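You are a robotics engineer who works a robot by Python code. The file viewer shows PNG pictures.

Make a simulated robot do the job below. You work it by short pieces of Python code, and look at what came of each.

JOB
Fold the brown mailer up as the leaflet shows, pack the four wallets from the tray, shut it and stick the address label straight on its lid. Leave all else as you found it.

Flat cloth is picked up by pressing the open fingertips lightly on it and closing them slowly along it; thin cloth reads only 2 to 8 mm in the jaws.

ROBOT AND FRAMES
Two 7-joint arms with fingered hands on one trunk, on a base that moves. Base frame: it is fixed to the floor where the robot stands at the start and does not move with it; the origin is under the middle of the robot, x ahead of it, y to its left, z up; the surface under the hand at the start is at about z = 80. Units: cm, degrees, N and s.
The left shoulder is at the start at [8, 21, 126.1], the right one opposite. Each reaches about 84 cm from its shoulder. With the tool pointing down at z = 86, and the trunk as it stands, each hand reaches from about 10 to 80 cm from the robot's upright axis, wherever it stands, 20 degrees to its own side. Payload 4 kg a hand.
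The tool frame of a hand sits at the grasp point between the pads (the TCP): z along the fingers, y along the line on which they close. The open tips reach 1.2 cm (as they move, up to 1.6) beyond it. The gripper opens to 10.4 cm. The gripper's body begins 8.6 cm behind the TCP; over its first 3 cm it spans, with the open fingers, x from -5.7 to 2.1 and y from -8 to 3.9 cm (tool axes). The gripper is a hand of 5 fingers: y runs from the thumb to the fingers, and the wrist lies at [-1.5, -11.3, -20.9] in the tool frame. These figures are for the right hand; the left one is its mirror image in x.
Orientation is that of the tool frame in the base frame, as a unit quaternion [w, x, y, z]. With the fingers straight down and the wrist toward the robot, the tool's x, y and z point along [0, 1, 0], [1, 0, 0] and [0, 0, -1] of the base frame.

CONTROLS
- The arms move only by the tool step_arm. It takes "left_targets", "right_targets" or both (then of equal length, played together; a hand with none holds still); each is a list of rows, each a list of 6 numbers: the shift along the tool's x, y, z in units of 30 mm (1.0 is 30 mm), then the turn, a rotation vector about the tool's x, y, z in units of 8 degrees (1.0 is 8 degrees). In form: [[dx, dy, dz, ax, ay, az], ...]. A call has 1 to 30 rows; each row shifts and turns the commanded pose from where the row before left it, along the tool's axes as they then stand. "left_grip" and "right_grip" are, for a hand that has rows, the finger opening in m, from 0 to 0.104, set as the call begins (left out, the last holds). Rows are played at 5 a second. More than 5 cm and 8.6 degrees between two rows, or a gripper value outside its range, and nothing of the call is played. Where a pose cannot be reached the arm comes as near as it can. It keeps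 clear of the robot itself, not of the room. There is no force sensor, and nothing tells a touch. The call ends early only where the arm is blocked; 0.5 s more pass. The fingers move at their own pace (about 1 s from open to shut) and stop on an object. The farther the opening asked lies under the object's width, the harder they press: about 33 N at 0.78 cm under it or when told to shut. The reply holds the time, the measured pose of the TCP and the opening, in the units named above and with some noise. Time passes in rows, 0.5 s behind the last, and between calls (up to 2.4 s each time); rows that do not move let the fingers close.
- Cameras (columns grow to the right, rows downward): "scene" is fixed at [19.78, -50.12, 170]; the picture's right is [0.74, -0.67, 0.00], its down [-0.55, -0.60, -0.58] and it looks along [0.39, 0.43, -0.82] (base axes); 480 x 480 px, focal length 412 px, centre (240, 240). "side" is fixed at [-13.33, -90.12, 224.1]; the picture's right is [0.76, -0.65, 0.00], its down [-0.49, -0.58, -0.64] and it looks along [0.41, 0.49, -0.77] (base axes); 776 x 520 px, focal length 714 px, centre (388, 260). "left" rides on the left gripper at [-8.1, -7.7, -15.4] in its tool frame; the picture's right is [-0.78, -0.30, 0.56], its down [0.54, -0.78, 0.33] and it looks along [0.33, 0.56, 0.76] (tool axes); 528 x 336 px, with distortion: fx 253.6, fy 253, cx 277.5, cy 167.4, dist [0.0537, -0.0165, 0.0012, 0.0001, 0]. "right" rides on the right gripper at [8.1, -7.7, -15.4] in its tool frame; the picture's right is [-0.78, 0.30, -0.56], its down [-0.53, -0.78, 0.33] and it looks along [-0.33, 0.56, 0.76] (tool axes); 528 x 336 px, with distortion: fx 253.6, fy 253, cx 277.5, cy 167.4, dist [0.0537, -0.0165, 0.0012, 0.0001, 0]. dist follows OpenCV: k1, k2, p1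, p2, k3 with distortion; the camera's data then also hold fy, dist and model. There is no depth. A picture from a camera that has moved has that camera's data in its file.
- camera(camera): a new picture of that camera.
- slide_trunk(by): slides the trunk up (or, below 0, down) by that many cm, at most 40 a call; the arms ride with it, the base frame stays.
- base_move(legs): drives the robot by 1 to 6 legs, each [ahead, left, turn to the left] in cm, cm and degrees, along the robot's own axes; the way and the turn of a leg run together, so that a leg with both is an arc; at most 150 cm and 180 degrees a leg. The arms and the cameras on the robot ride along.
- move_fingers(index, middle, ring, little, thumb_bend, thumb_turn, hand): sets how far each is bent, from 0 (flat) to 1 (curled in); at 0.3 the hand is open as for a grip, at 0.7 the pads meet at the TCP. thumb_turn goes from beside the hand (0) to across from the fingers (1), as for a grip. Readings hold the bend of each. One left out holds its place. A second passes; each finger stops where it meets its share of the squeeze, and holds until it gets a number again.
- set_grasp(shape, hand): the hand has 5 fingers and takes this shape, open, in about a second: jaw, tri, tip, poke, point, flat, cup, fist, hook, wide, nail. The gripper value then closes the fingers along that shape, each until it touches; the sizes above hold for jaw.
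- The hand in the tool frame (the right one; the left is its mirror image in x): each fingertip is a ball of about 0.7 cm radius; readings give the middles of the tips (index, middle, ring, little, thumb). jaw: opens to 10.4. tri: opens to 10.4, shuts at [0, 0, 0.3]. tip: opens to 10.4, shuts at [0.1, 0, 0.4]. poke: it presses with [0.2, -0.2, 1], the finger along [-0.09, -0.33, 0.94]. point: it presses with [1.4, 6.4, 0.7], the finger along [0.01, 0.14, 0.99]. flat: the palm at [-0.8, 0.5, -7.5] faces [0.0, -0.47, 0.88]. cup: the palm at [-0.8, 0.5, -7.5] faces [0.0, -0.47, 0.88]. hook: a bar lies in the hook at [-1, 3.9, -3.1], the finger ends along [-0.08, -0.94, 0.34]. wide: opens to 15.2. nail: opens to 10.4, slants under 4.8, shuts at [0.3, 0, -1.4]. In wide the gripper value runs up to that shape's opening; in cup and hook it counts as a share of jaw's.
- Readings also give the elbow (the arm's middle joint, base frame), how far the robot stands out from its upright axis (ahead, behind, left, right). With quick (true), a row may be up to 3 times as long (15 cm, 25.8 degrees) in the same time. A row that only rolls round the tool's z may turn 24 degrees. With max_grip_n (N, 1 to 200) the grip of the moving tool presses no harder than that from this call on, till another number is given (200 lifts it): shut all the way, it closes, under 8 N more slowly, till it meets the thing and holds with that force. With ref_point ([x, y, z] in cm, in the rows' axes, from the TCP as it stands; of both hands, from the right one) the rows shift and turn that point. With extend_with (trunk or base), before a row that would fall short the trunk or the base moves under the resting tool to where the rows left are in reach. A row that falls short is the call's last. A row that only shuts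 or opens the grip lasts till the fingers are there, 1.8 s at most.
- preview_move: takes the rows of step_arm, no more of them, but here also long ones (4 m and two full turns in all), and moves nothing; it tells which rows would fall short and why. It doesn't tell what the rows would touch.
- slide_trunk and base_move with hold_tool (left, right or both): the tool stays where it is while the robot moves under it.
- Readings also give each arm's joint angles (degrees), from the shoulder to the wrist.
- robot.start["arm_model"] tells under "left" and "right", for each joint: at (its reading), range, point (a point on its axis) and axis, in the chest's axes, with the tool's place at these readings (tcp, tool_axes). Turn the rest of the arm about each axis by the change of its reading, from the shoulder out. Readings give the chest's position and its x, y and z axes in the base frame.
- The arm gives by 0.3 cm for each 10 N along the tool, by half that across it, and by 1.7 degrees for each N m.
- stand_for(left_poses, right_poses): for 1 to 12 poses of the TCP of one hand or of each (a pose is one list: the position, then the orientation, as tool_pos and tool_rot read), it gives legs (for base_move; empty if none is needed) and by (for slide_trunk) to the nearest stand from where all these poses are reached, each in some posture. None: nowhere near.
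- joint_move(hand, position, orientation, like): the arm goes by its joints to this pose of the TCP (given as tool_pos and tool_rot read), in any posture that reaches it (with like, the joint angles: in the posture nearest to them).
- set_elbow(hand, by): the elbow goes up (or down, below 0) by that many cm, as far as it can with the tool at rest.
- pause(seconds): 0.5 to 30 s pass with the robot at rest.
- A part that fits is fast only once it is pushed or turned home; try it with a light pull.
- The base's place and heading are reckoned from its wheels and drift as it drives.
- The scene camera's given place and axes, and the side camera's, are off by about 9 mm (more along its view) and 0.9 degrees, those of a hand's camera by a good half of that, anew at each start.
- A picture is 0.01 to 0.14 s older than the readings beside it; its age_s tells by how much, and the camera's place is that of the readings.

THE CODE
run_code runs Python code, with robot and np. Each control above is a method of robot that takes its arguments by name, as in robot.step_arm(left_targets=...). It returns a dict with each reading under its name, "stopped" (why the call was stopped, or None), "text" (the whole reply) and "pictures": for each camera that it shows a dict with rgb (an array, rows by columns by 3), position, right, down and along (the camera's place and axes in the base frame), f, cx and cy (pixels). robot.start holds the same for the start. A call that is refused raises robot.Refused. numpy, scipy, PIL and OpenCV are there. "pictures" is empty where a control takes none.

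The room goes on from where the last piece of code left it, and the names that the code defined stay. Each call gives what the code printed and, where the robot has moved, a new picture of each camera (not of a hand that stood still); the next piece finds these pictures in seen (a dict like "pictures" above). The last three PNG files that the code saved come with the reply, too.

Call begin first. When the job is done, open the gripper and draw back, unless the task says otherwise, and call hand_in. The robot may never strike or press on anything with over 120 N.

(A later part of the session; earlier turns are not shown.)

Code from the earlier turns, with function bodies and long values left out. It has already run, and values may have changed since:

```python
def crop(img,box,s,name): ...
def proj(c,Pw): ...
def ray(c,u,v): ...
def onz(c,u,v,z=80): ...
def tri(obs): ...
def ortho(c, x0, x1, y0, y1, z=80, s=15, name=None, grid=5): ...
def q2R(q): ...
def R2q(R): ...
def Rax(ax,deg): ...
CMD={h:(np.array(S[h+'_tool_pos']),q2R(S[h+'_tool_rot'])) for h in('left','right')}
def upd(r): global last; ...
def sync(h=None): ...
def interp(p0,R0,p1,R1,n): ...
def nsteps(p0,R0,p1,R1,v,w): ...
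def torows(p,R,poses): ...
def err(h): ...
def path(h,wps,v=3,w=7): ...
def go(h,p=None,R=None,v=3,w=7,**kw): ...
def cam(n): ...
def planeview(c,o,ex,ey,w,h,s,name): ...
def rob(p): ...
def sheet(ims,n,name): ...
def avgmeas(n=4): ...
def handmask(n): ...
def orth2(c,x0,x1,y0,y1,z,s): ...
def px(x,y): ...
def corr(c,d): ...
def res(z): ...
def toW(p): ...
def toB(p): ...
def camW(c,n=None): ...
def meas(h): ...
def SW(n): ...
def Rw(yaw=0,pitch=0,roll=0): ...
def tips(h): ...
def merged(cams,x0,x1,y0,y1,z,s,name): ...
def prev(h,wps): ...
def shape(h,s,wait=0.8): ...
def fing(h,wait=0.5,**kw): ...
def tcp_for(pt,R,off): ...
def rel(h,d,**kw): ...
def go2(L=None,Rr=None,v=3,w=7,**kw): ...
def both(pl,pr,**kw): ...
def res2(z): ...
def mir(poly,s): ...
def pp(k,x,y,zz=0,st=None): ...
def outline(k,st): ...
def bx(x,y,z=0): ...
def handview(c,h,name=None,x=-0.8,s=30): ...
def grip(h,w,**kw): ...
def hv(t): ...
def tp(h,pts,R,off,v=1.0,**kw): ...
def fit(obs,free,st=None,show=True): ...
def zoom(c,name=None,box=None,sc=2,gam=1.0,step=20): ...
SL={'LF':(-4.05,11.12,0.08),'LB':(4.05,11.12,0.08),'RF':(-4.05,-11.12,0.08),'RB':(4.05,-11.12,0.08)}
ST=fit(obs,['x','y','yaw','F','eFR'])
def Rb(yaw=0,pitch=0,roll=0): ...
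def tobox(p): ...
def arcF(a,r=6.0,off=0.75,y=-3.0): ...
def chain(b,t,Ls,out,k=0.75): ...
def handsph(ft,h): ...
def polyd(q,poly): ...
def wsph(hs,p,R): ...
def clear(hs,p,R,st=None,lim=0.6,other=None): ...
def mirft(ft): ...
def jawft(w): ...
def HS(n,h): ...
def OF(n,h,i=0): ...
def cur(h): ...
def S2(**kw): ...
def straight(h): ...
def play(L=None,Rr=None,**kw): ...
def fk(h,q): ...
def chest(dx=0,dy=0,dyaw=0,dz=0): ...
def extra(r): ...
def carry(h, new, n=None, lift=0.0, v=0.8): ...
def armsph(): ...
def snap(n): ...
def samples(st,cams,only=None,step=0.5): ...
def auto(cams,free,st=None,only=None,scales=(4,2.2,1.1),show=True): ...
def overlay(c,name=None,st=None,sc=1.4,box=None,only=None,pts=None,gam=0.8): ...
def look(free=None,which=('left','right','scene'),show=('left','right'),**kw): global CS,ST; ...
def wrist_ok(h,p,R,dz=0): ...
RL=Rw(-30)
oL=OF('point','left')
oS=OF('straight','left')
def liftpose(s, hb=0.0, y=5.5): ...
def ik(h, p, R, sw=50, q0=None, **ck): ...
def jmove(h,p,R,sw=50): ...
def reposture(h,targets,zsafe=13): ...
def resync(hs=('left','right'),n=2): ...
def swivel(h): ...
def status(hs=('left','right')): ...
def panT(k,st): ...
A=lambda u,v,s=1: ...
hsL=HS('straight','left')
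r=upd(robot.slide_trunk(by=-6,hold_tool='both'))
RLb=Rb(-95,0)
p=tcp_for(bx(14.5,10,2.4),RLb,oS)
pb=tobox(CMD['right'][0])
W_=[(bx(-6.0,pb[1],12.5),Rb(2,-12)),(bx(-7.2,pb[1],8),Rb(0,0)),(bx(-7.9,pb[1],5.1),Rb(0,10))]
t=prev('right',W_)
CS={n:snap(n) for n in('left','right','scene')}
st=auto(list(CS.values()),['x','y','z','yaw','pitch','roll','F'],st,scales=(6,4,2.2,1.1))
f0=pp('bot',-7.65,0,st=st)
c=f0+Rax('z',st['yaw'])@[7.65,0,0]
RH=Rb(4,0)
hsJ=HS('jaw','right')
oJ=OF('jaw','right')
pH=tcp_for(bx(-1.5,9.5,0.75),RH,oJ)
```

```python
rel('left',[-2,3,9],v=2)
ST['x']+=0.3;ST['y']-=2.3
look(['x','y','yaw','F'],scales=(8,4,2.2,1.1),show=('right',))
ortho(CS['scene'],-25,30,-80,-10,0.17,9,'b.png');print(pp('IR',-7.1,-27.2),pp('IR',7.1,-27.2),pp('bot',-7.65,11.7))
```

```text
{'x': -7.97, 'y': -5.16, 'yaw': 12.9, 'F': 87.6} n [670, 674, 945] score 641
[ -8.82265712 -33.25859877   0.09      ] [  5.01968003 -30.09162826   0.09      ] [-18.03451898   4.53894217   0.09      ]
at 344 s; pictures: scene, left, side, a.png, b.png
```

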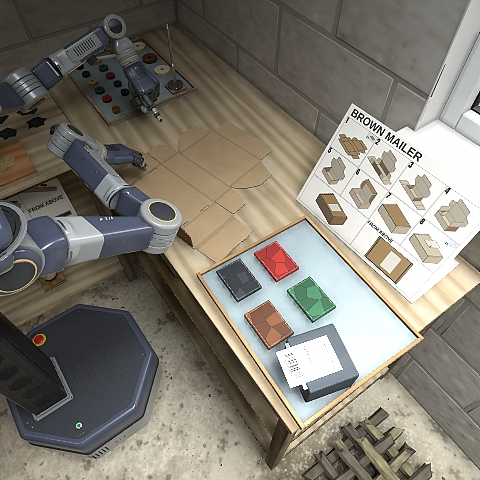

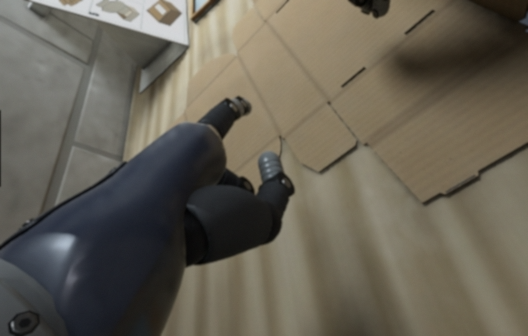

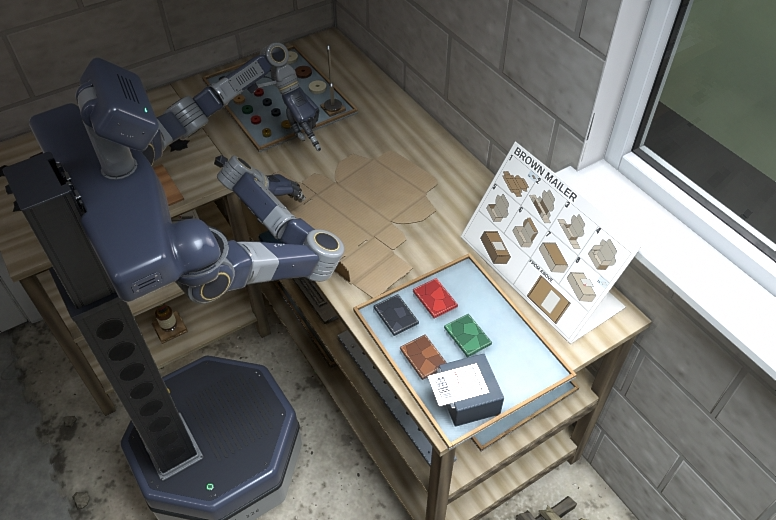

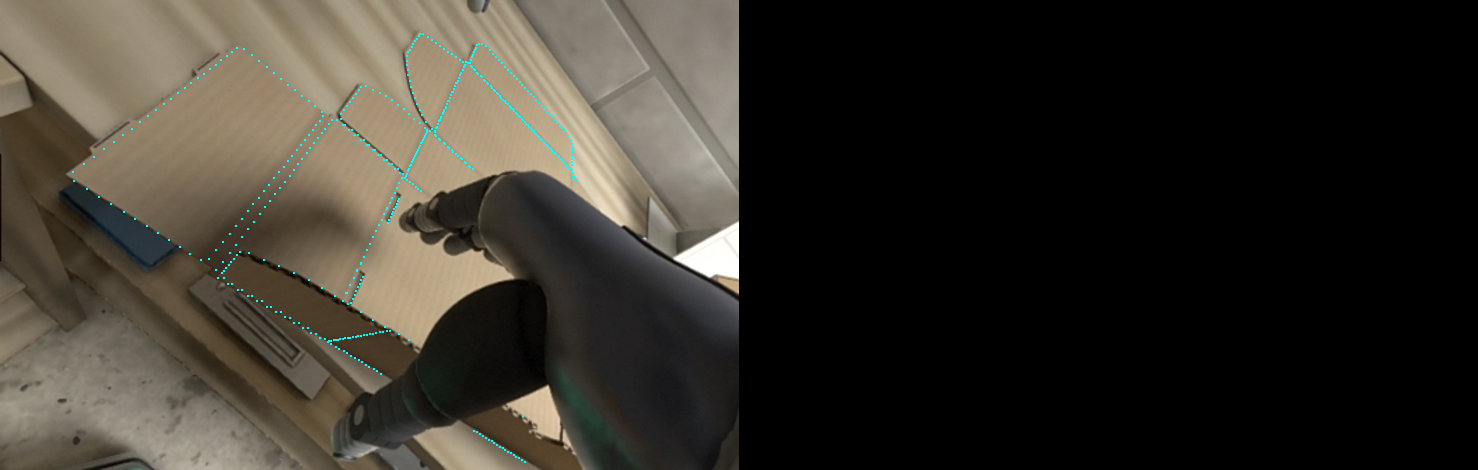

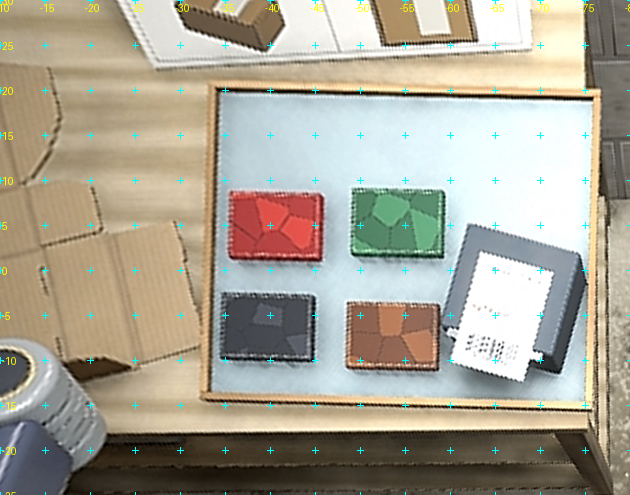

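```python
def turn_left(new,piv_y=5.5,fy=23):
    # right pinch is the pivot; left fingertip draws the left inner panel's rear edge
    pb=np.array([-7.85,piv_y,5.0]);a=np.array([ST['x'],ST['y'],ST['yaw']]);b=np.array(new,float);Ls=[];Rs=[]
    for s in np.linspace(0,1,22):
        x,y,w=a+(b-a)*s;c0=np.array([x,y,0])
        Rs.append((c0+Rax('z',w)@pb,Rw(w,0)));Ls.append((tcp_for(c0+Rax('z',w)@[7.6,fy,0.2],RL,oL),RL))
    play(Ls,Rs);ST.update(x=b[0],y=b[1],yaw=b[2])
rel('right',[0,0,4],v=2);grip('right',3.2);go('right',bx(-7.85,5.5,10),Rb(0,0));go('right',bx(-7.85,5.5,5.0),v=1.5);grip('right',0)
RL=Rw(-30);go('left',tcp_for(bx(8.6,23,9),RL,oL),RL);shape('left','point',1.2)
go('left',tcp_for(bx(8.6,23,1.5),RL,oL),v=2);go('left',tcp_for(bx(8.6,23,0.2),RL,oL),v=0.6);status()
turn_left([-5.3,-2.0,33]);rel('left',[0.6,0.4,0]);rel('left',[0,0,8],v=2);fing('left',index=0,wait=0.6)
ST['yaw']=30;look(['x','y','yaw','F'],scales=(6,4,2.2,1.1))
```

```text
left box [ 4.97 28.37  0.46] err [0.02 0.08 0.33] 0.5 w 0.0 J [74, 33, -58, 94, 54, -81, -39] elb [-46.  26.   9.] sw 29
right box [-7.79  5.52  4.9 ] err [ 0.05  0.03 -0.1 ] 0.6 w 0.02 J [4, 59, -87, 105, 23, -95, 80] elb [-21. -35.  20.] sw 63
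{'x': -6.0, 'y': -3.32, 'yaw': 22.7, 'F': 90.3} n [629, 720, 986] score 708
at 366 s; pictures: scene, right, left, side, a.png
```

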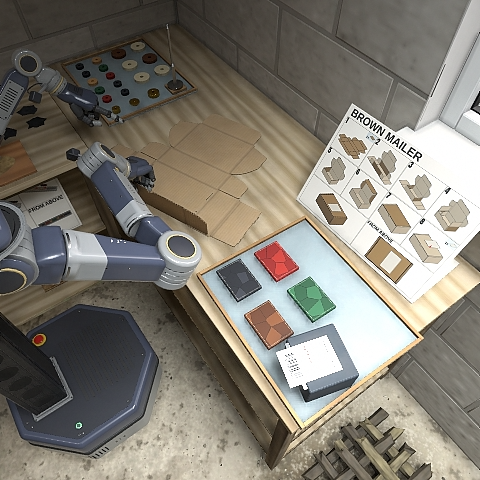

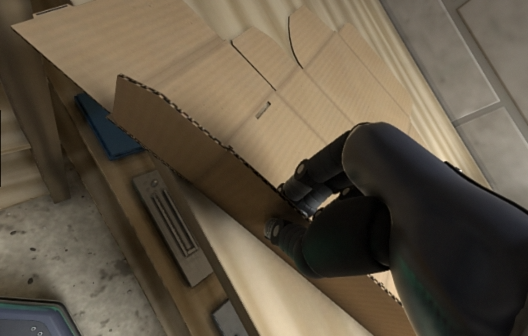

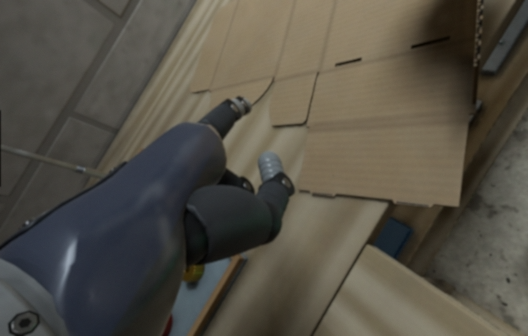

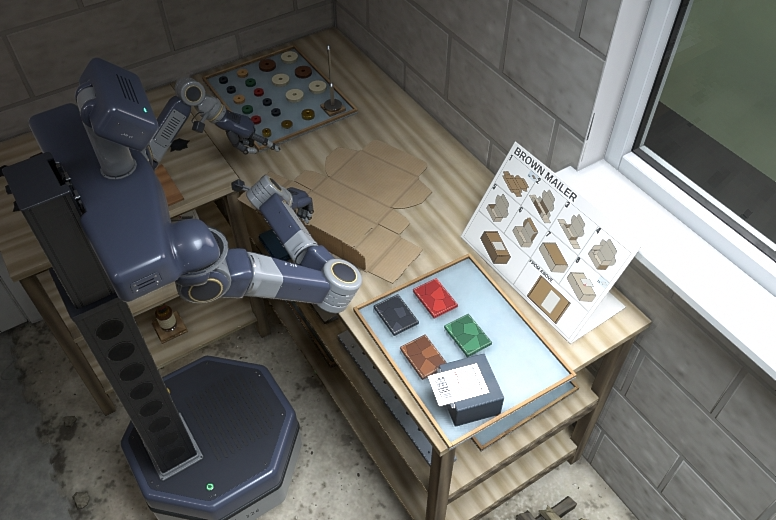

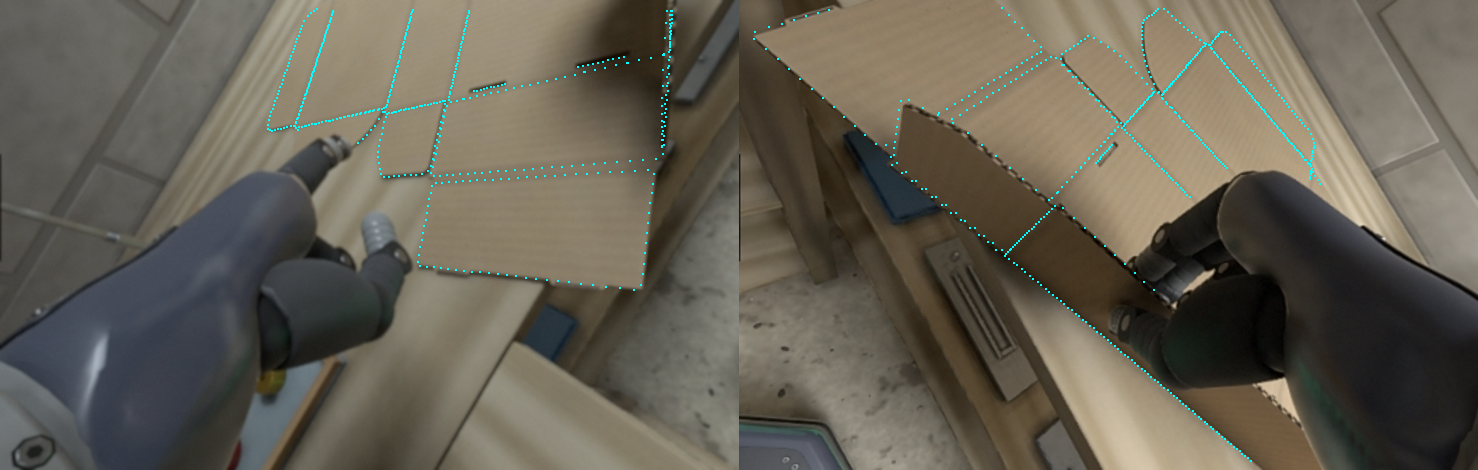

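```python
pb=tobox(CMD['right'][0]);print(pb)
def liftp(ph,sag=0): 
    a=np.radians(ph);return bx(36.8-44.65*np.cos(a)+5*np.sin(a)-0.3,pb[1]+0.02*ph,44.65*np.sin(a)+5*np.cos(a)),Rb(0,-ph*0.85)
W_=[liftp(a) for a in(0.5,8,16,24)];t=prev('right',W_);assert 'every' in t,t
RLb=Rb(-92,25);go('left',tcp_for(bx(15,27,14),RLb,oS),RLb)
play(Rr=path('right',W_,1.2,3));status()
CS={n:snap(n) for n in('left','right','scene')}
st=dict(ST);c=bx(36.8-36.8*np.cos(np.radians(24.5)),0.3);st.update(x=c[0],y=c[1],z=14.2,pitch=26.5,roll=0,F=92,B=4,lid=2.3,T=0.5)
st=auto(list(CS.values()),['x','y','z','yaw','pitch','roll','F'],st,scales=(8,4,2.2,1.1))
sheet([overlay(CS['left'],st=st,gam=0.6),overlay(CS['right'],st=st)],2,'a.png')
def report(st):
    for k,p in [('B',(7.65,11.45)),('B',(15,11)),('eBL',(13.2,18.75)),('dL',(19.5,16)),('IL',(7.1,26.9)),('T',(36.8,10))]:print(k,p,np.round(tobox(pp(k,*p,st=st)),1),end='; ')
    print()
report(st)
```

```text
[-7.55554041  4.95467355  5.        ]
left box [16.42 34.8   7.55] err [-0.1   0.11 -0.1 ] 0.3 w 5.09 J [52, 70, -39, 17, 96, -106, -107] elb [-33.  34.  24.] sw 38
right box [-2.24  5.49 22.62] err [-0.    0.05 -0.11] 0.5 w 0.02 J [-8, 87, -61, 72, 62, -106, 49] elb [-17. -29.  33.] sw 64
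{'x': -3.93, 'y': -3.9, 'z': 14.1, 'yaw': 14.2, 'pitch': 20.9, 'roll': 5.9, 'F': 93.2} n [476, 711, 837] score 585
B (7.65, 11.45) [10.9  8.8 12.5]; B (15, 11) [17.7  7.3 10.4]; eBL (13.2, 18.75) [17.4 15.1 11.6]; dL (19.5, 16) [22.9 11.5  9.7]; IL (7.1, 26.9) [13.2 24.  14.2]; T (36.8, 10) [38.4  2.9  4.8];
at 373 s; pictures: scene, right, left, side, a.png
```

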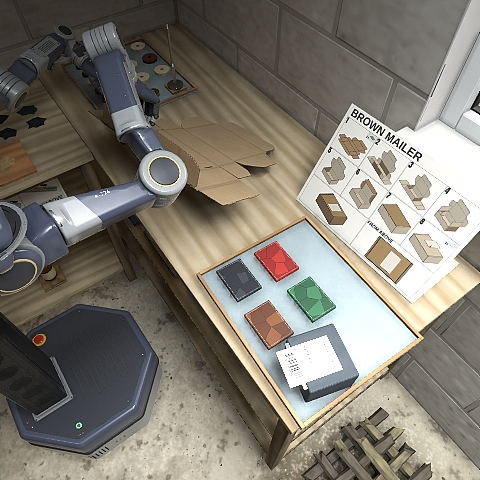

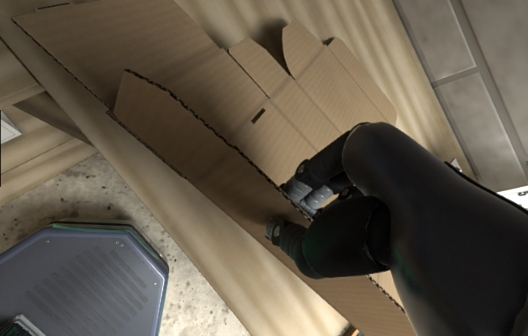

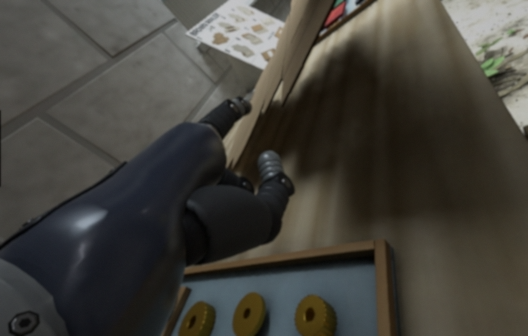

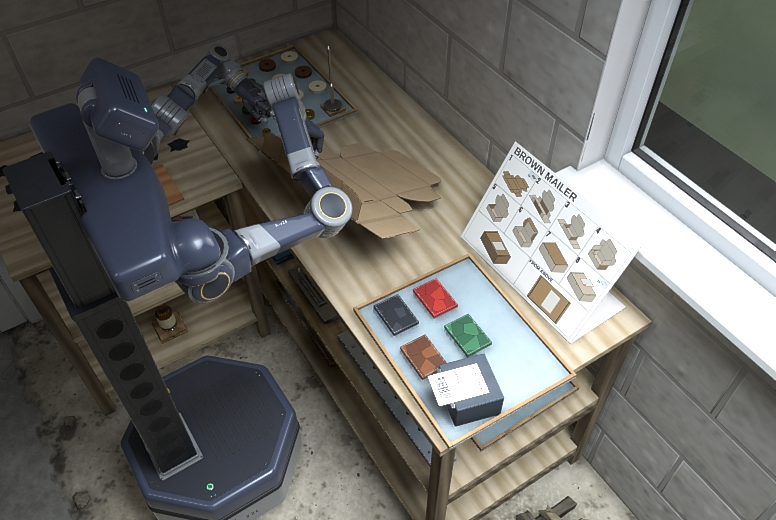

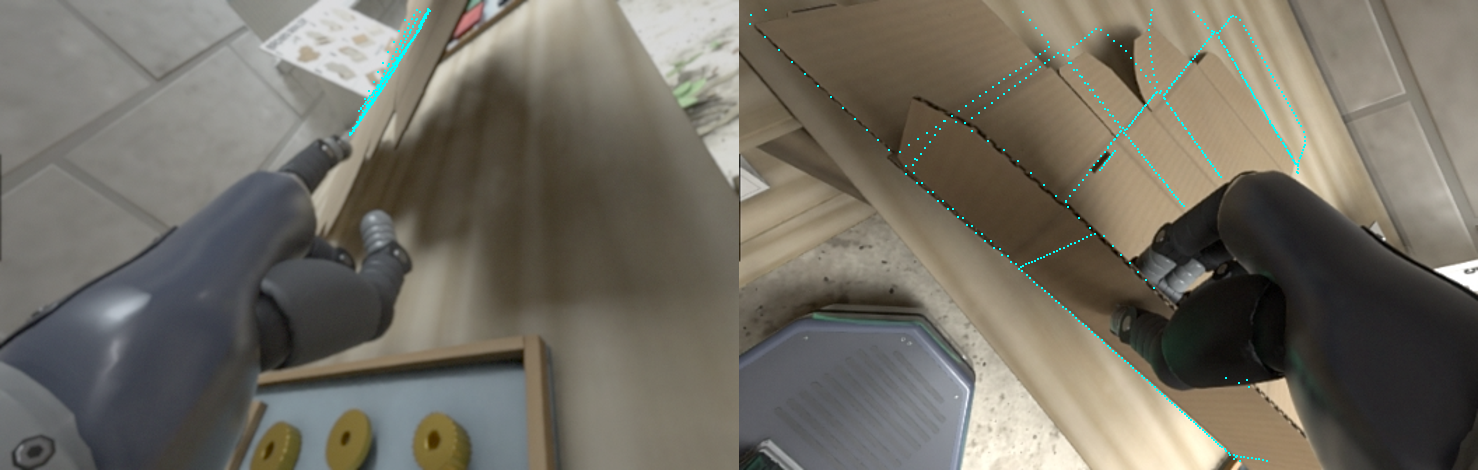

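```python
cr=CS['right'];cs=CS['scene']
obs=[(cr,'bot',SL['LB'],A(258,116)),(cr,'IL',(-7.1,26.9,0),A(14,15)),(cr,'eFL',(-13.2,18.75,0),A(126,69)),(cr,'eBL',(13.2,18.75,0),A(246,37)),(cr,'dL',(26.9,17.05,0),A(291,20)),(cr,'lid',(29.95,10.5,0),A(327,42)),(cr,'lid',(15.1,10.9,0),A(291,79)),
(cs,'IR',(7.1,-26.9,0),A(256,195)),(cs,'IR',(-7.1,-26.9,0),A(224,205)),(cs,'dR',(26.9,-17.05,0),A(276,163))]
st.update(pitch=27,roll=0,yaw=18)
st=fit(obs,['x','y','z','yaw','pitch','roll','F'],st)
st=auto(list(CS.values()),['x','y','z','yaw','pitch','roll','F'],st,scales=(2,1.1));report(st)
sheet([overlay(CS['left'],st=st,gam=0.6),overlay(CS['right'],st=st)],2,'a.png')
```

```text
{'x': np.float64(-3.91), 'y': np.float64(-3.5), 'z': np.float64(14.7), 'yaw': np.float64(11.08), 'pitch': np.float64(27.98), 'roll': np.float64(-2.13), 'F': np.float64(79.88)} rms 1.51
{'x': -4.4, 'y': -3.85, 'z': 15.7, 'yaw': 10.4, 'pitch': 27.4, 'roll': -2.7, 'F': 84.2} n [723, 679, 815] score 781
B (7.65, 11.45) [10.1  8.7 11.7]; B (15, 11) [16.6  6.8  8.8]; eBL (13.2, 18.75) [16.5 14.8  9.2]; dL (19.5, 16) [21.7 10.8  7. ]; IL (7.1, 26.9) [12.6 23.9 11.4]; T (36.8, 10) [36.3  1.6  1.1];
at 373 s; pictures: a.png
```

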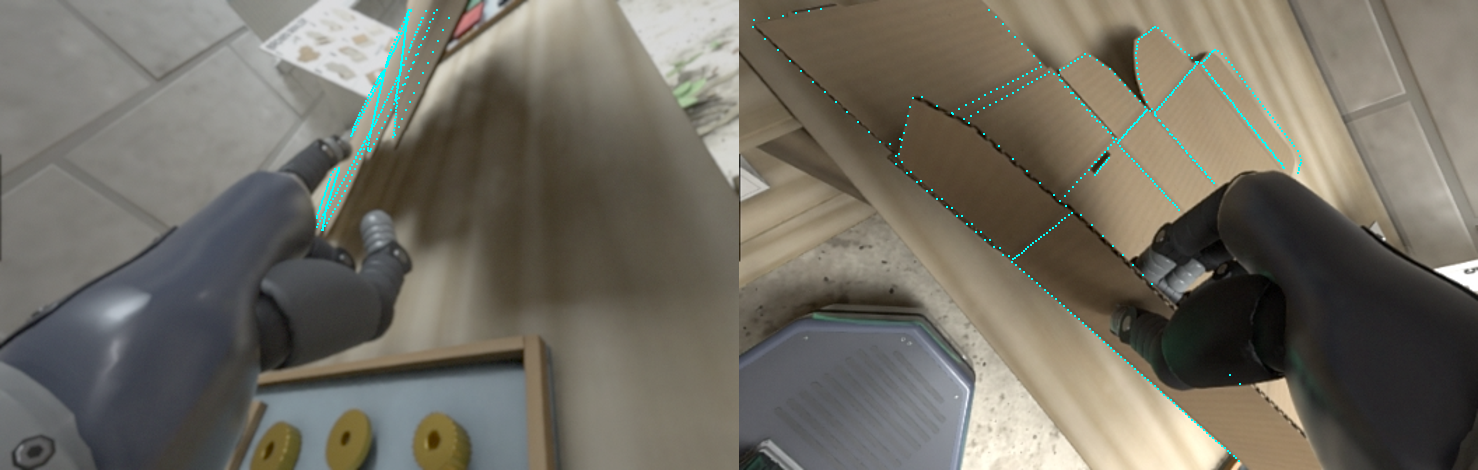

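```python
p,R=CMD['right'];d=np.array([-1.5,2.0,0]);go('right',p+d,Rax('z',12)@R,v=0.6,w=2)
st['x']+=d[0];st['y']+=d[1];st['yaw']+=2
CS={n:snap(n) for n in('left','right','scene')}
best=None
for dy in(-3,0,4):
    s_=dict(st);pv=pp('F',-12.4,5,st=st);s_['yaw']+=dy;e=pv-pp('F',-12.4,5,st=s_);s_['x']+=e[0];s_['y']+=e[1]
    s_=auto([CS['right'],CS['scene']],['x','y','z','yaw','pitch','roll','F'],s_,scales=(3,2,1.1))
    best=[s_] if best is None else best+[s_]
sheet([overlay(CS['right'],st=s_,sc=1.0) for s_ in best],3,'a.png')
```

```text
{'x': -5.59, 'y': -0.09, 'z': 15.2, 'yaw': 9.1, 'pitch': 21.1, 'roll': 5.4, 'F': 76.4} n [651, 774] score 225
{'x': -4.65, 'y': -0.57, 'z': 14.7, 'yaw': 20.9, 'pitch': 22.5, 'roll': -4.6, 'F': 92.9} n [707, 807] score 418
{'x': -5.0, 'y': -0.77, 'z': 15.4, 'yaw': 21.5, 'pitch': 28.0, 'roll': -2.5, 'F': 83.1} n [663, 771] score 453
at 374 s; pictures: scene, right, side, a.png
```

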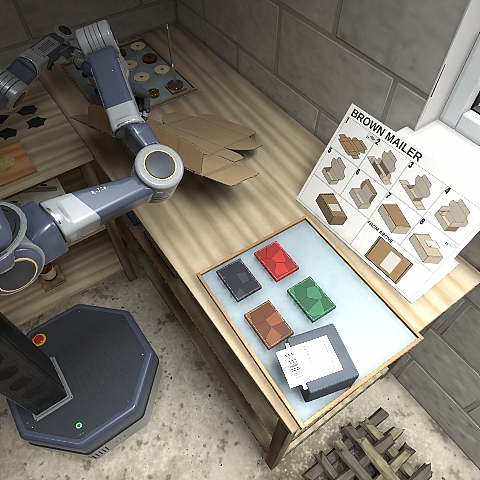

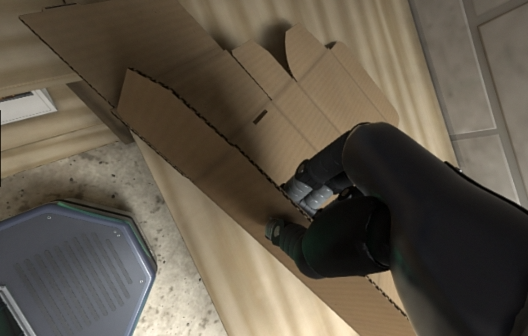

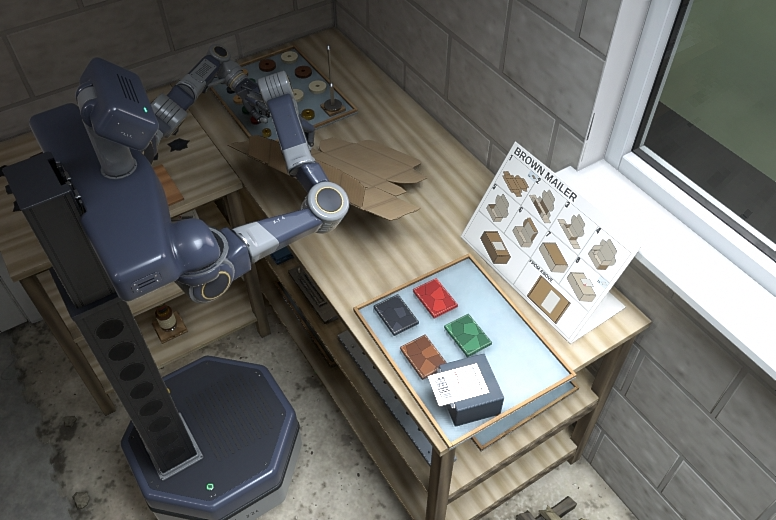

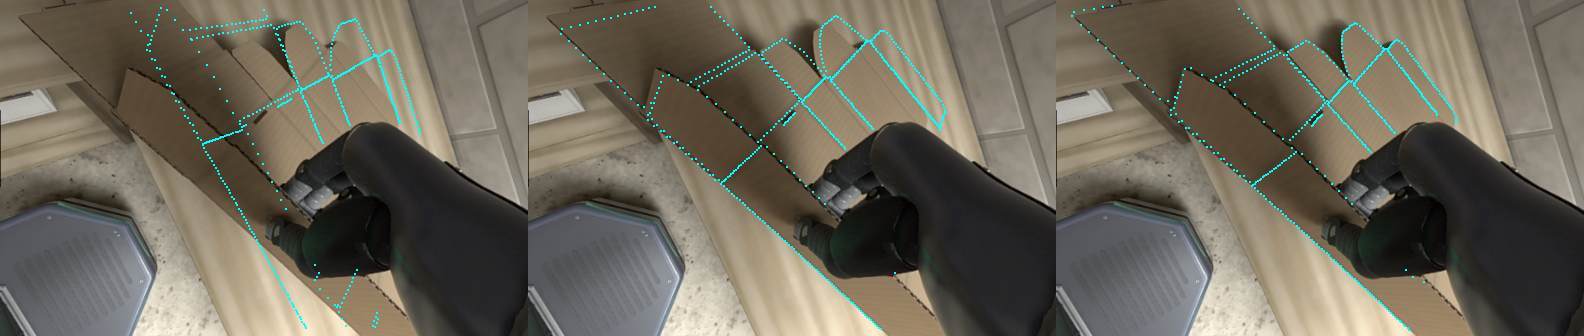

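```python
st=best[2]
b0=pp('bot',7.65,0,st=st);c=b0-Rax('z',st['yaw'])@[7.65+0.6,0,0];ST.update(x=c[0],y=c[1],yaw=st['yaw'],F=87);print(np.round(c,1),pp('IR',-7.1,-27.2),pp('bot',-7.65,11.7));report(st)
print(np.round(tobox(tips('left')[0]),1),clear(*cur('left'),st,2))
st2=S2(pitch=-19,z=2.5,x=ST['x']-0.4,B=-3,lid=-2)
for yaw in(-82,-90):
  RLb=Rb(yaw,25)
  for tp_ in [(15.5,23,13),(15,22,5.6),(14,15,5.6),(13.3,8.5,5.6)]:
    p=tcp_for(bx(*tp_),RLb,oS);print(yaw,tp_,wrist_ok('left',p,RLb),clear(hsL,p,RLb,st,0.8,other=cur('right')))
  print('rest',clear(hsL,p,RLb,st2,0.8))
print(np.round(tobox(CMD['right'][0]),2))
```

```text
[-6.4 -1.3 11.9] [ -3.04887455 -29.22615194   0.09      ] [-17.80066738   6.77241898   0.09      ]
B (7.65, 11.45) [ 8.  11.4 11.5]; B (15, 11) [14.7 11.   8.5]; eBL (13.2, 18.75) [12.9 18.7  9. ]; dL (19.5, 16) [18.8 16.   6.7]; IL (7.1, 26.9) [ 7.2 26.9 11.2]; T (36.8, 10) [35.  10.1  0.5]; 
[13.9 25.5 13.9] []
-82 (15.5, 23, 13) 56.0 []
-82 (15, 22, 5.6) 57.5 ['TRAY:th2 -0.5']
-82 (14, 15, 5.6) 54.3 []
-82 (13.3, 8.5, 5.6) 52.2 ['eBL:palm -0.0']
rest ['B:ind2 -0.7', 'lid:ind2 0.2', 'eBL:ind2 -0.9', 'dL:ind2 0.4']
-90 (15.5, 23, 13) 59.2 []
-90 (15, 22, 5.6) 60.6 ['TRAY:th2 -0.7']
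-90 (14, 15, 5.6) 57.5 []
-90 (13.3, 8.5, 5.6) 55.5 ['eBL:palm -0.0', 'dL:lit1 0.1']
rest ['B:ind2 -0.6', 'lid:ind2 -0.1', 'eBL:ind1 -0.9', 'dL:ind2 0.1']
[-3.39  5.78 22.73]
at 374 s; pictures: none, as the robot has not moved
```

```python
RLb=Rb(-82,25)
pts=[(15.5,23,13),(15.3,20,7.6),(14.5,16,5.8),(13.6,12,5.5),(12.7,8.0,5.5)]
for q in pts: print(q,clear(hsL,tcp_for(bx(*q),RLb,oS),RLb,st,0.3))
go('left',tcp_for(bx(*pts[0]),RLb,oS),RLb)
tp('left',[bx(*q) for q in pts[1:]],RLb,oS,v=0.9)
y_=5.5
W_=[(bx(-5.8,y_,16),Rb(12,-10)),(bx(-7.6,y_,10),Rb(12,2)),(bx(-8.8,y_,6.3),Rb(12,12)),(bx(-9.3,y_,4.6),Rb(12,17))]
t=prev('right',W_);assert 'every' in t,t
play(Rr=path('right',W_,1.0,3));status()
sheet([zoom(snap('left'),sc=1.2,gam=0.7),zoom(snap('right'),sc=1.2,gam=0.7)],2,'b.png')
grip('right',1.2);robot.pause(seconds=1.5)
CS={n:snap(n) for n in('left','right','scene')}
st=auto(list(CS.values()),['x','y','z','yaw','pitch','roll','F'],st2,scales=(5,3,2,1.1))
sheet([overlay(CS['left'],st=st,gam=0.6),overlay(CS['right'],st=st)],2,'a.png')
```

```text
(15.5, 23, 13) []
(15.3, 20, 7.6) []
(14.5, 16, 5.8) []
(13.6, 12, 5.5) []
(12.7, 8.0, 5.5) ['eBL:palm -0.0']
left box [12.75 15.81 -0.77] err [-0.06 -0.01  0.08] 0.3 w 5.0 J [52, 43, -44, 55, 90, -79, -86] elb [-37.  27.  12.] sw 32
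right box [-9.06  5.61  4.59] err [ 0.18  0.19 -0.01] 0.5 w 0.02 J [15, 53, -100, 112, 2, -74, 71] elb [-24. -39.  17.] sw 62
{'x': -6.45, 'y': -0.32, 'z': 2.4, 'yaw': 24.2, 'pitch': -15.5, 'roll': 10.5, 'F': 62.2} n [802, 709, 1203] score 935
at 387 s; pictures: scene, right, left, side, b.png, a.png
```

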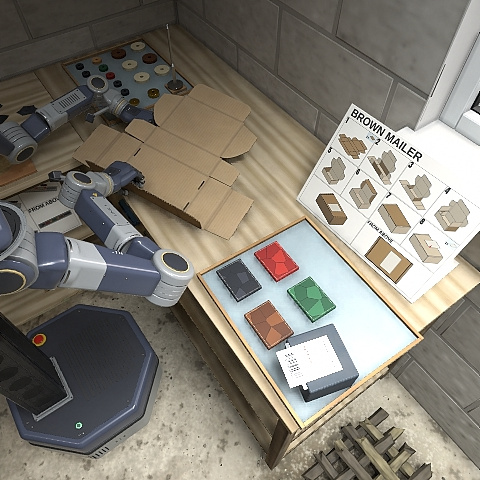

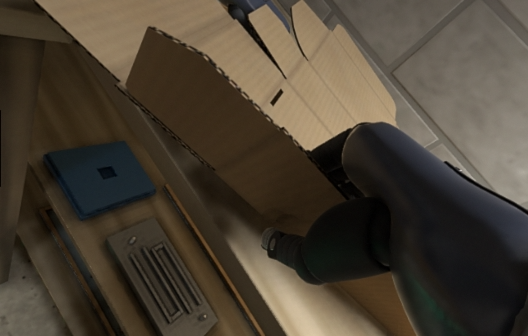

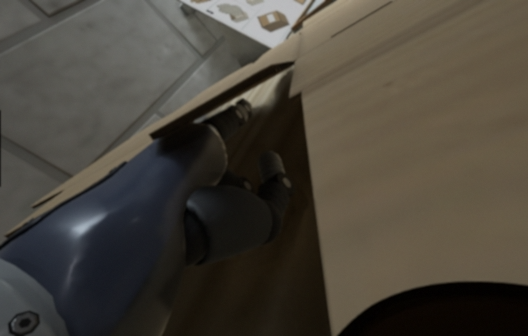

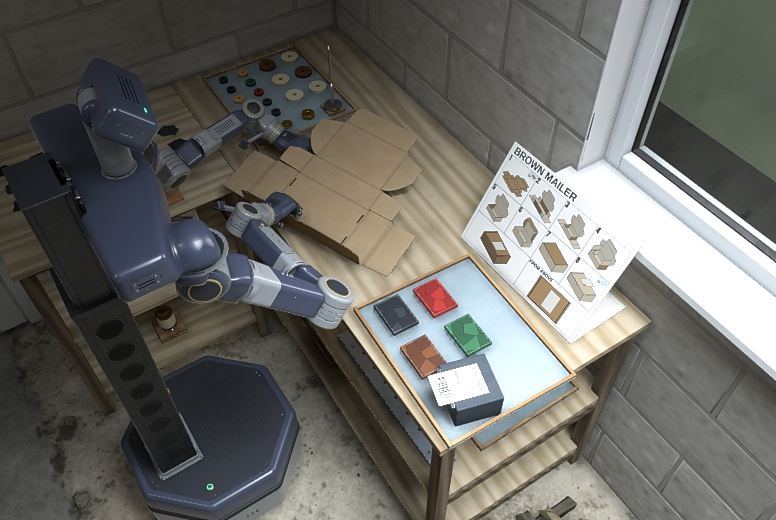

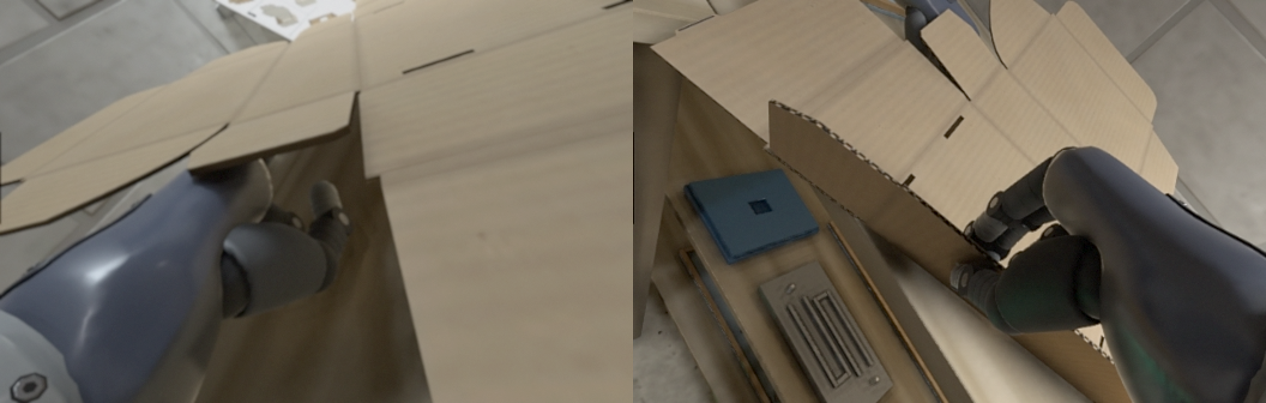

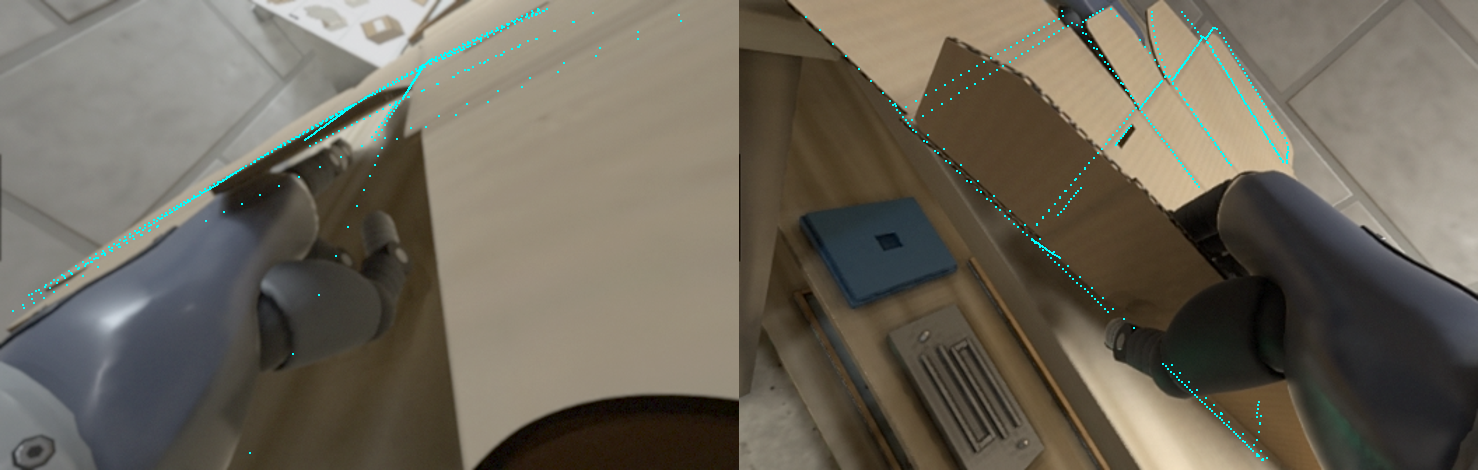

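```python
f0=pp('bot',-7.65,0,st=st);c=f0+Rax('z',st['yaw'])@[7.65,0,0];ST.update(x=c[0],y=c[1],yaw=st['yaw'],F=87)
print(np.round(c,1),np.round(tobox(tips('left')[0]),1),np.round(tobox(pp('bot',-1.5,8,st=st)),1))
RH=Rb(4,0);pH=tcp_for(bx(-1.5,9.0,0.75),RH,oJ)
grip('right',10.4);robot.pause(seconds=0.5)
go('right',pH+[0,0,4.0],RH,v=1.0,w=3)
go('right',pH+[0,0,1.5],RH,v=0.6)
RLb=Rb(-88,15)
go2((tcp_for(bx(12.4,8.3,4.4),RLb,oS),RLb),(pH+[0,0,-0.6],RH),v=0.5,w=2);status();print(np.round(tobox(tips('right')),1),np.round(tobox(tips('left')[0]),1))
ST['B']=50;look(['x','y','yaw','F','B','lid'],scales=(6,4,2.2,1.1))
```

```text
[-6.2 -0.2  0.4] [12.4  6.5  5.4] [-2.1  7.9  3.5]
left box [13.27 16.93 -0.4 ] err [ 0.01 -0.1   0.12] 0.2 w 5.22 J [52, 50, -49, 54, 86, -82, -82] elb [-36.  29.  15.] sw 38
right box [-6.75  8.04  1.06] err [0.47 0.3  0.61] 2.3 w 9.69 J [-1, 55, -87, 94, 19, -79, 68] elb [-22. -32.  18.] sw 61
[[ -1.    9.    1. ]
 [ -0.8   7.3   1. ]
 [ -0.7   5.6   1.2]
 [ -0.8   4.1   3.2]
 [-12.6   7.6   0.7]] [12.6  8.1  4.5]
{'x': -7.03, 'y': -0.8, 'yaw': 25.0, 'F': 85.6, 'B': 53.9, 'lid': -1.4} n [604, 468, 1031] score 651
at 399 s; pictures: scene, right, left, side, a.png
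```

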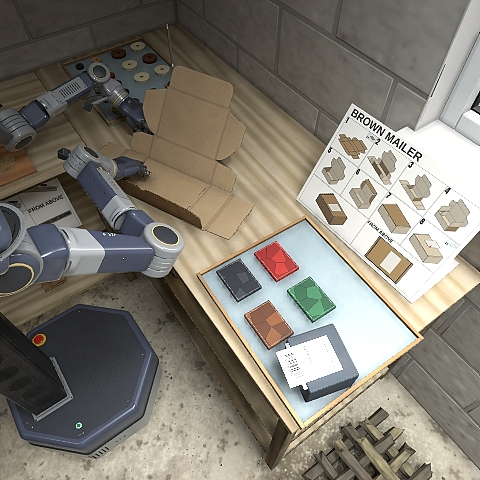

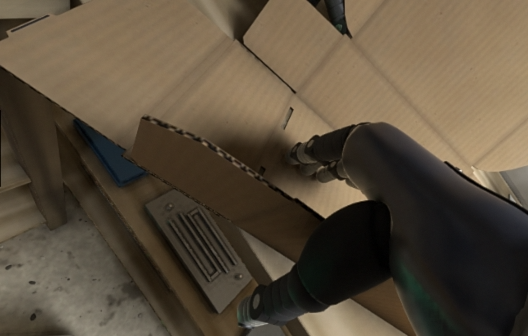

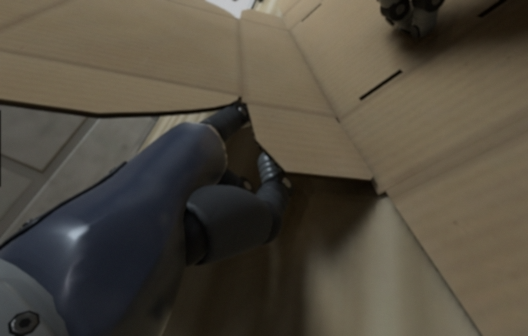

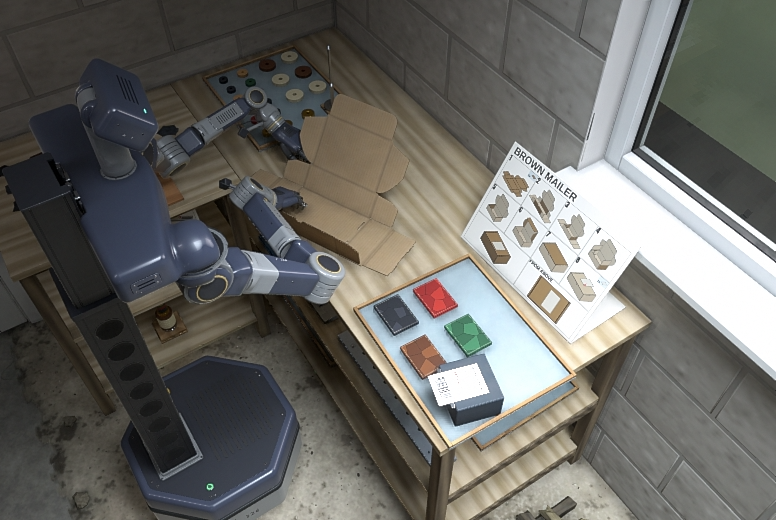

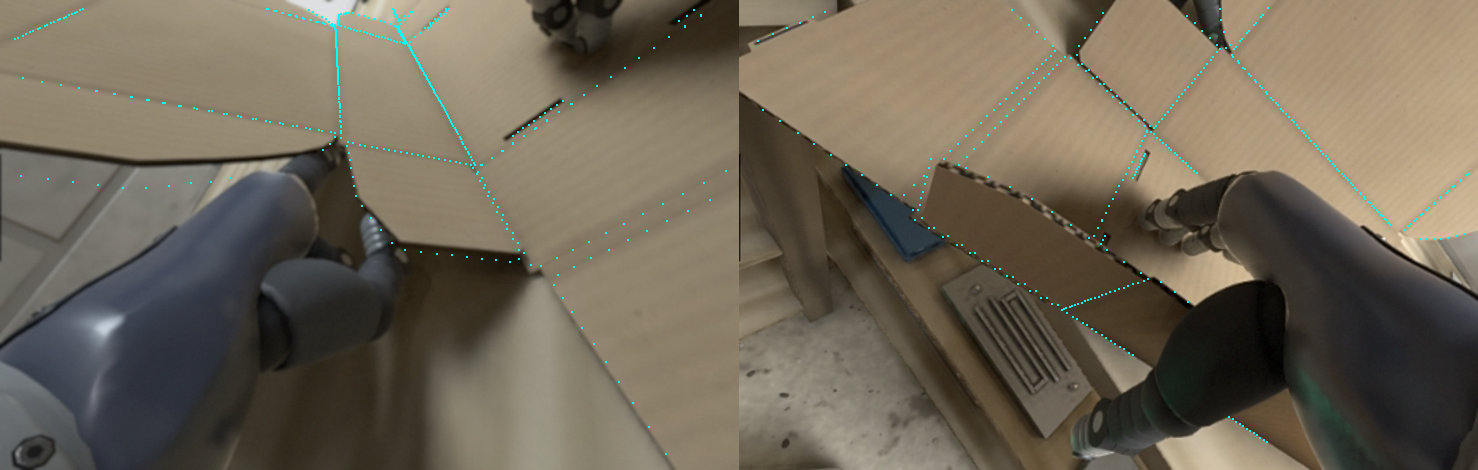

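```python
def arcB(a,r=6.1,y=8.3,off=0.75): return pp('B',7.65+r,y,-off,S2(B=a))
def RB(a): return Rb(np.interp(a,[54,90,137],[-88,-104,-108]),np.interp(a,[54,90,137],[15,10,0]))
print(np.round(tobox(tips('left')[0]),1))
for a in(56,70,90,110,125,137):
    p=tcp_for(arcB(a),RB(a),oS);print(a,np.round(tobox(arcB(a)),1),wrist_ok('left',p,RB(a)),clear(hsL,p,RB(a),S2(B=a),0.3,other=cur('right')),clear(*cur('right'),S2(B=a),0.5))
W_=[(tcp_for(arcB(a),RB(a),oS),RB(a)) for a in range(56,127,5)]
t=prev('left',W_);assert 'every' in t,t
play(L=path('left',W_,0.7,3));status()
ST['B']=125;look(['x','y','yaw','B','lid'],scales=(6,4,2.2,1.1))
```

```text
[13.7  8.2  4.5]
56 [11.7  8.3  4.7] 50.0 ['B:ind2 -0.9', 'lid:ind2 -0.8', 'eBL:ind2 -0.4', 'dL:ind2 -0.7'] ['bot:ind3 0.2', 'F:th1 -0.1', 'table:ind3 0.3']
70 [10.4  8.3  5.6] 50.7 ['B:ind2 -0.3', 'lid:ind2 -0.3', 'eBL:ind2 0.1', 'dL:ind1 -0.5'] ['bot:ind3 0.2', 'F:th1 -0.1', 'table:ind3 0.3']
90 [8.4 8.3 6.2] 51.4 ['B:ind3 0.0'] ['bot:ind3 0.2', 'F:th1 -0.1', 'table:ind3 0.3']
110 [6.3 8.3 6.1] 49.2 ['B:ind3 0.0'] ['bot:ind3 0.2', 'F:th1 -0.1', 'table:ind3 0.3']
125 [4.8 8.3 5.5] 47.7 ['B:ind3 0.0'] ['bot:ind3 0.2', 'F:th1 -0.1', 'table:ind3 0.3']
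137 [3.7 8.3 4.8] 46.8 ['B:ind3 0.0', 'OTHER:ind3-mid2 1.6'] ['bot:ind3 0.2', 'F:th1 -0.1', 'lid:mid1 -0.2', 'T:wrist -1.4', 'table:ind3 0.3']
left box [ 8.61 17.04  2.68] err [ 0.01 -0.05  0.11] 0.9 w 4.83 J [53, 52, -56, 68, 82, -95, -79] elb [-36.  30.  16.] sw 43
right box [-5.67  8.31  1.04] err [0.44 0.28 0.59] 2.4 w 9.7 J [-1, 55, -87, 94, 19, -79, 68] elb [-23. -32.  18.] sw 61
{'x': -6.8, 'y': -0.71, 'yaw': 25.3, 'B': 124.5, 'lid': 0.5} n [576, 418, 1007] score 779
at 405 s; pictures: scene, left, side, a.png
```

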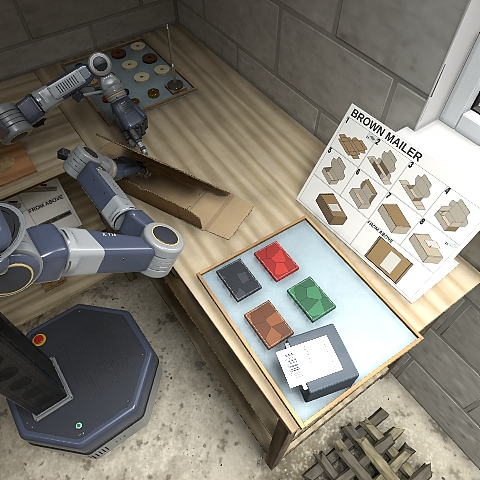

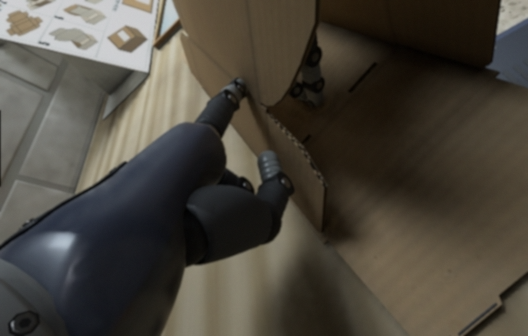

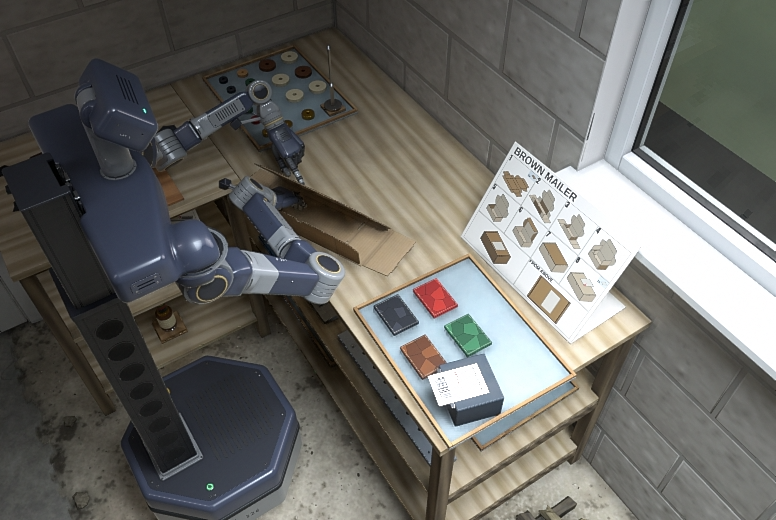

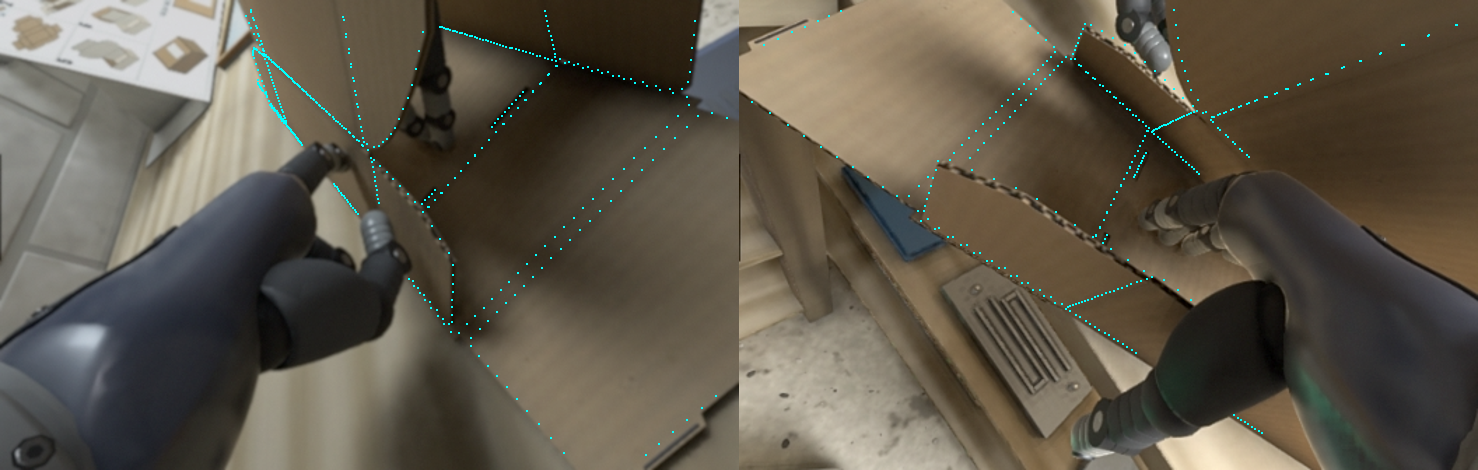

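```python
W_=[(tcp_for(arcB(a),RB(a),oS),RB(a)) for a in (130,134,138)]
play(L=path('left',W_,0.6,3));status(['left'])
ST['B']=136;ST['lid']=-2;look(['x','y','B','lid'],which=('left','right'),show=());im1=overlay(CS['left'])
W_=[(tcp_for(arcB(a),RB(a),oS),RB(a)) for a in (130,120,110,100,90,80,72)]+[(tcp_for(bx(11.5,16,6.5),RB(80),oS),RB(80))]
play(L=path('left',W_,1.0,4))
ST['B']=88;ST['lid']=0;look(['x','y','yaw','B','lid','F'],scales=(6,4,2.2,1.1),show=())
sheet([im1,overlay(CS['left'])],2,'a.png')
```

```text
left box [ 7.76 17.14  2.49] err [0.01 0.02 0.26] 1.1 w 5.6 J [54, 52, -57, 72, 80, -95, -77] elb [-36.  31.  16.] sw 43
{'x': -6.96, 'y': -0.63, 'B': 131.6, 'lid': -0.7} n [559, 424] score 448
{'x': -6.72, 'y': -0.69, 'yaw': 25.6, 'B': 102.6, 'lid': -27.8, 'F': 85.0} n [562, 414, 1040] score 705
at 414 s; pictures: scene, left, side, a.png
```

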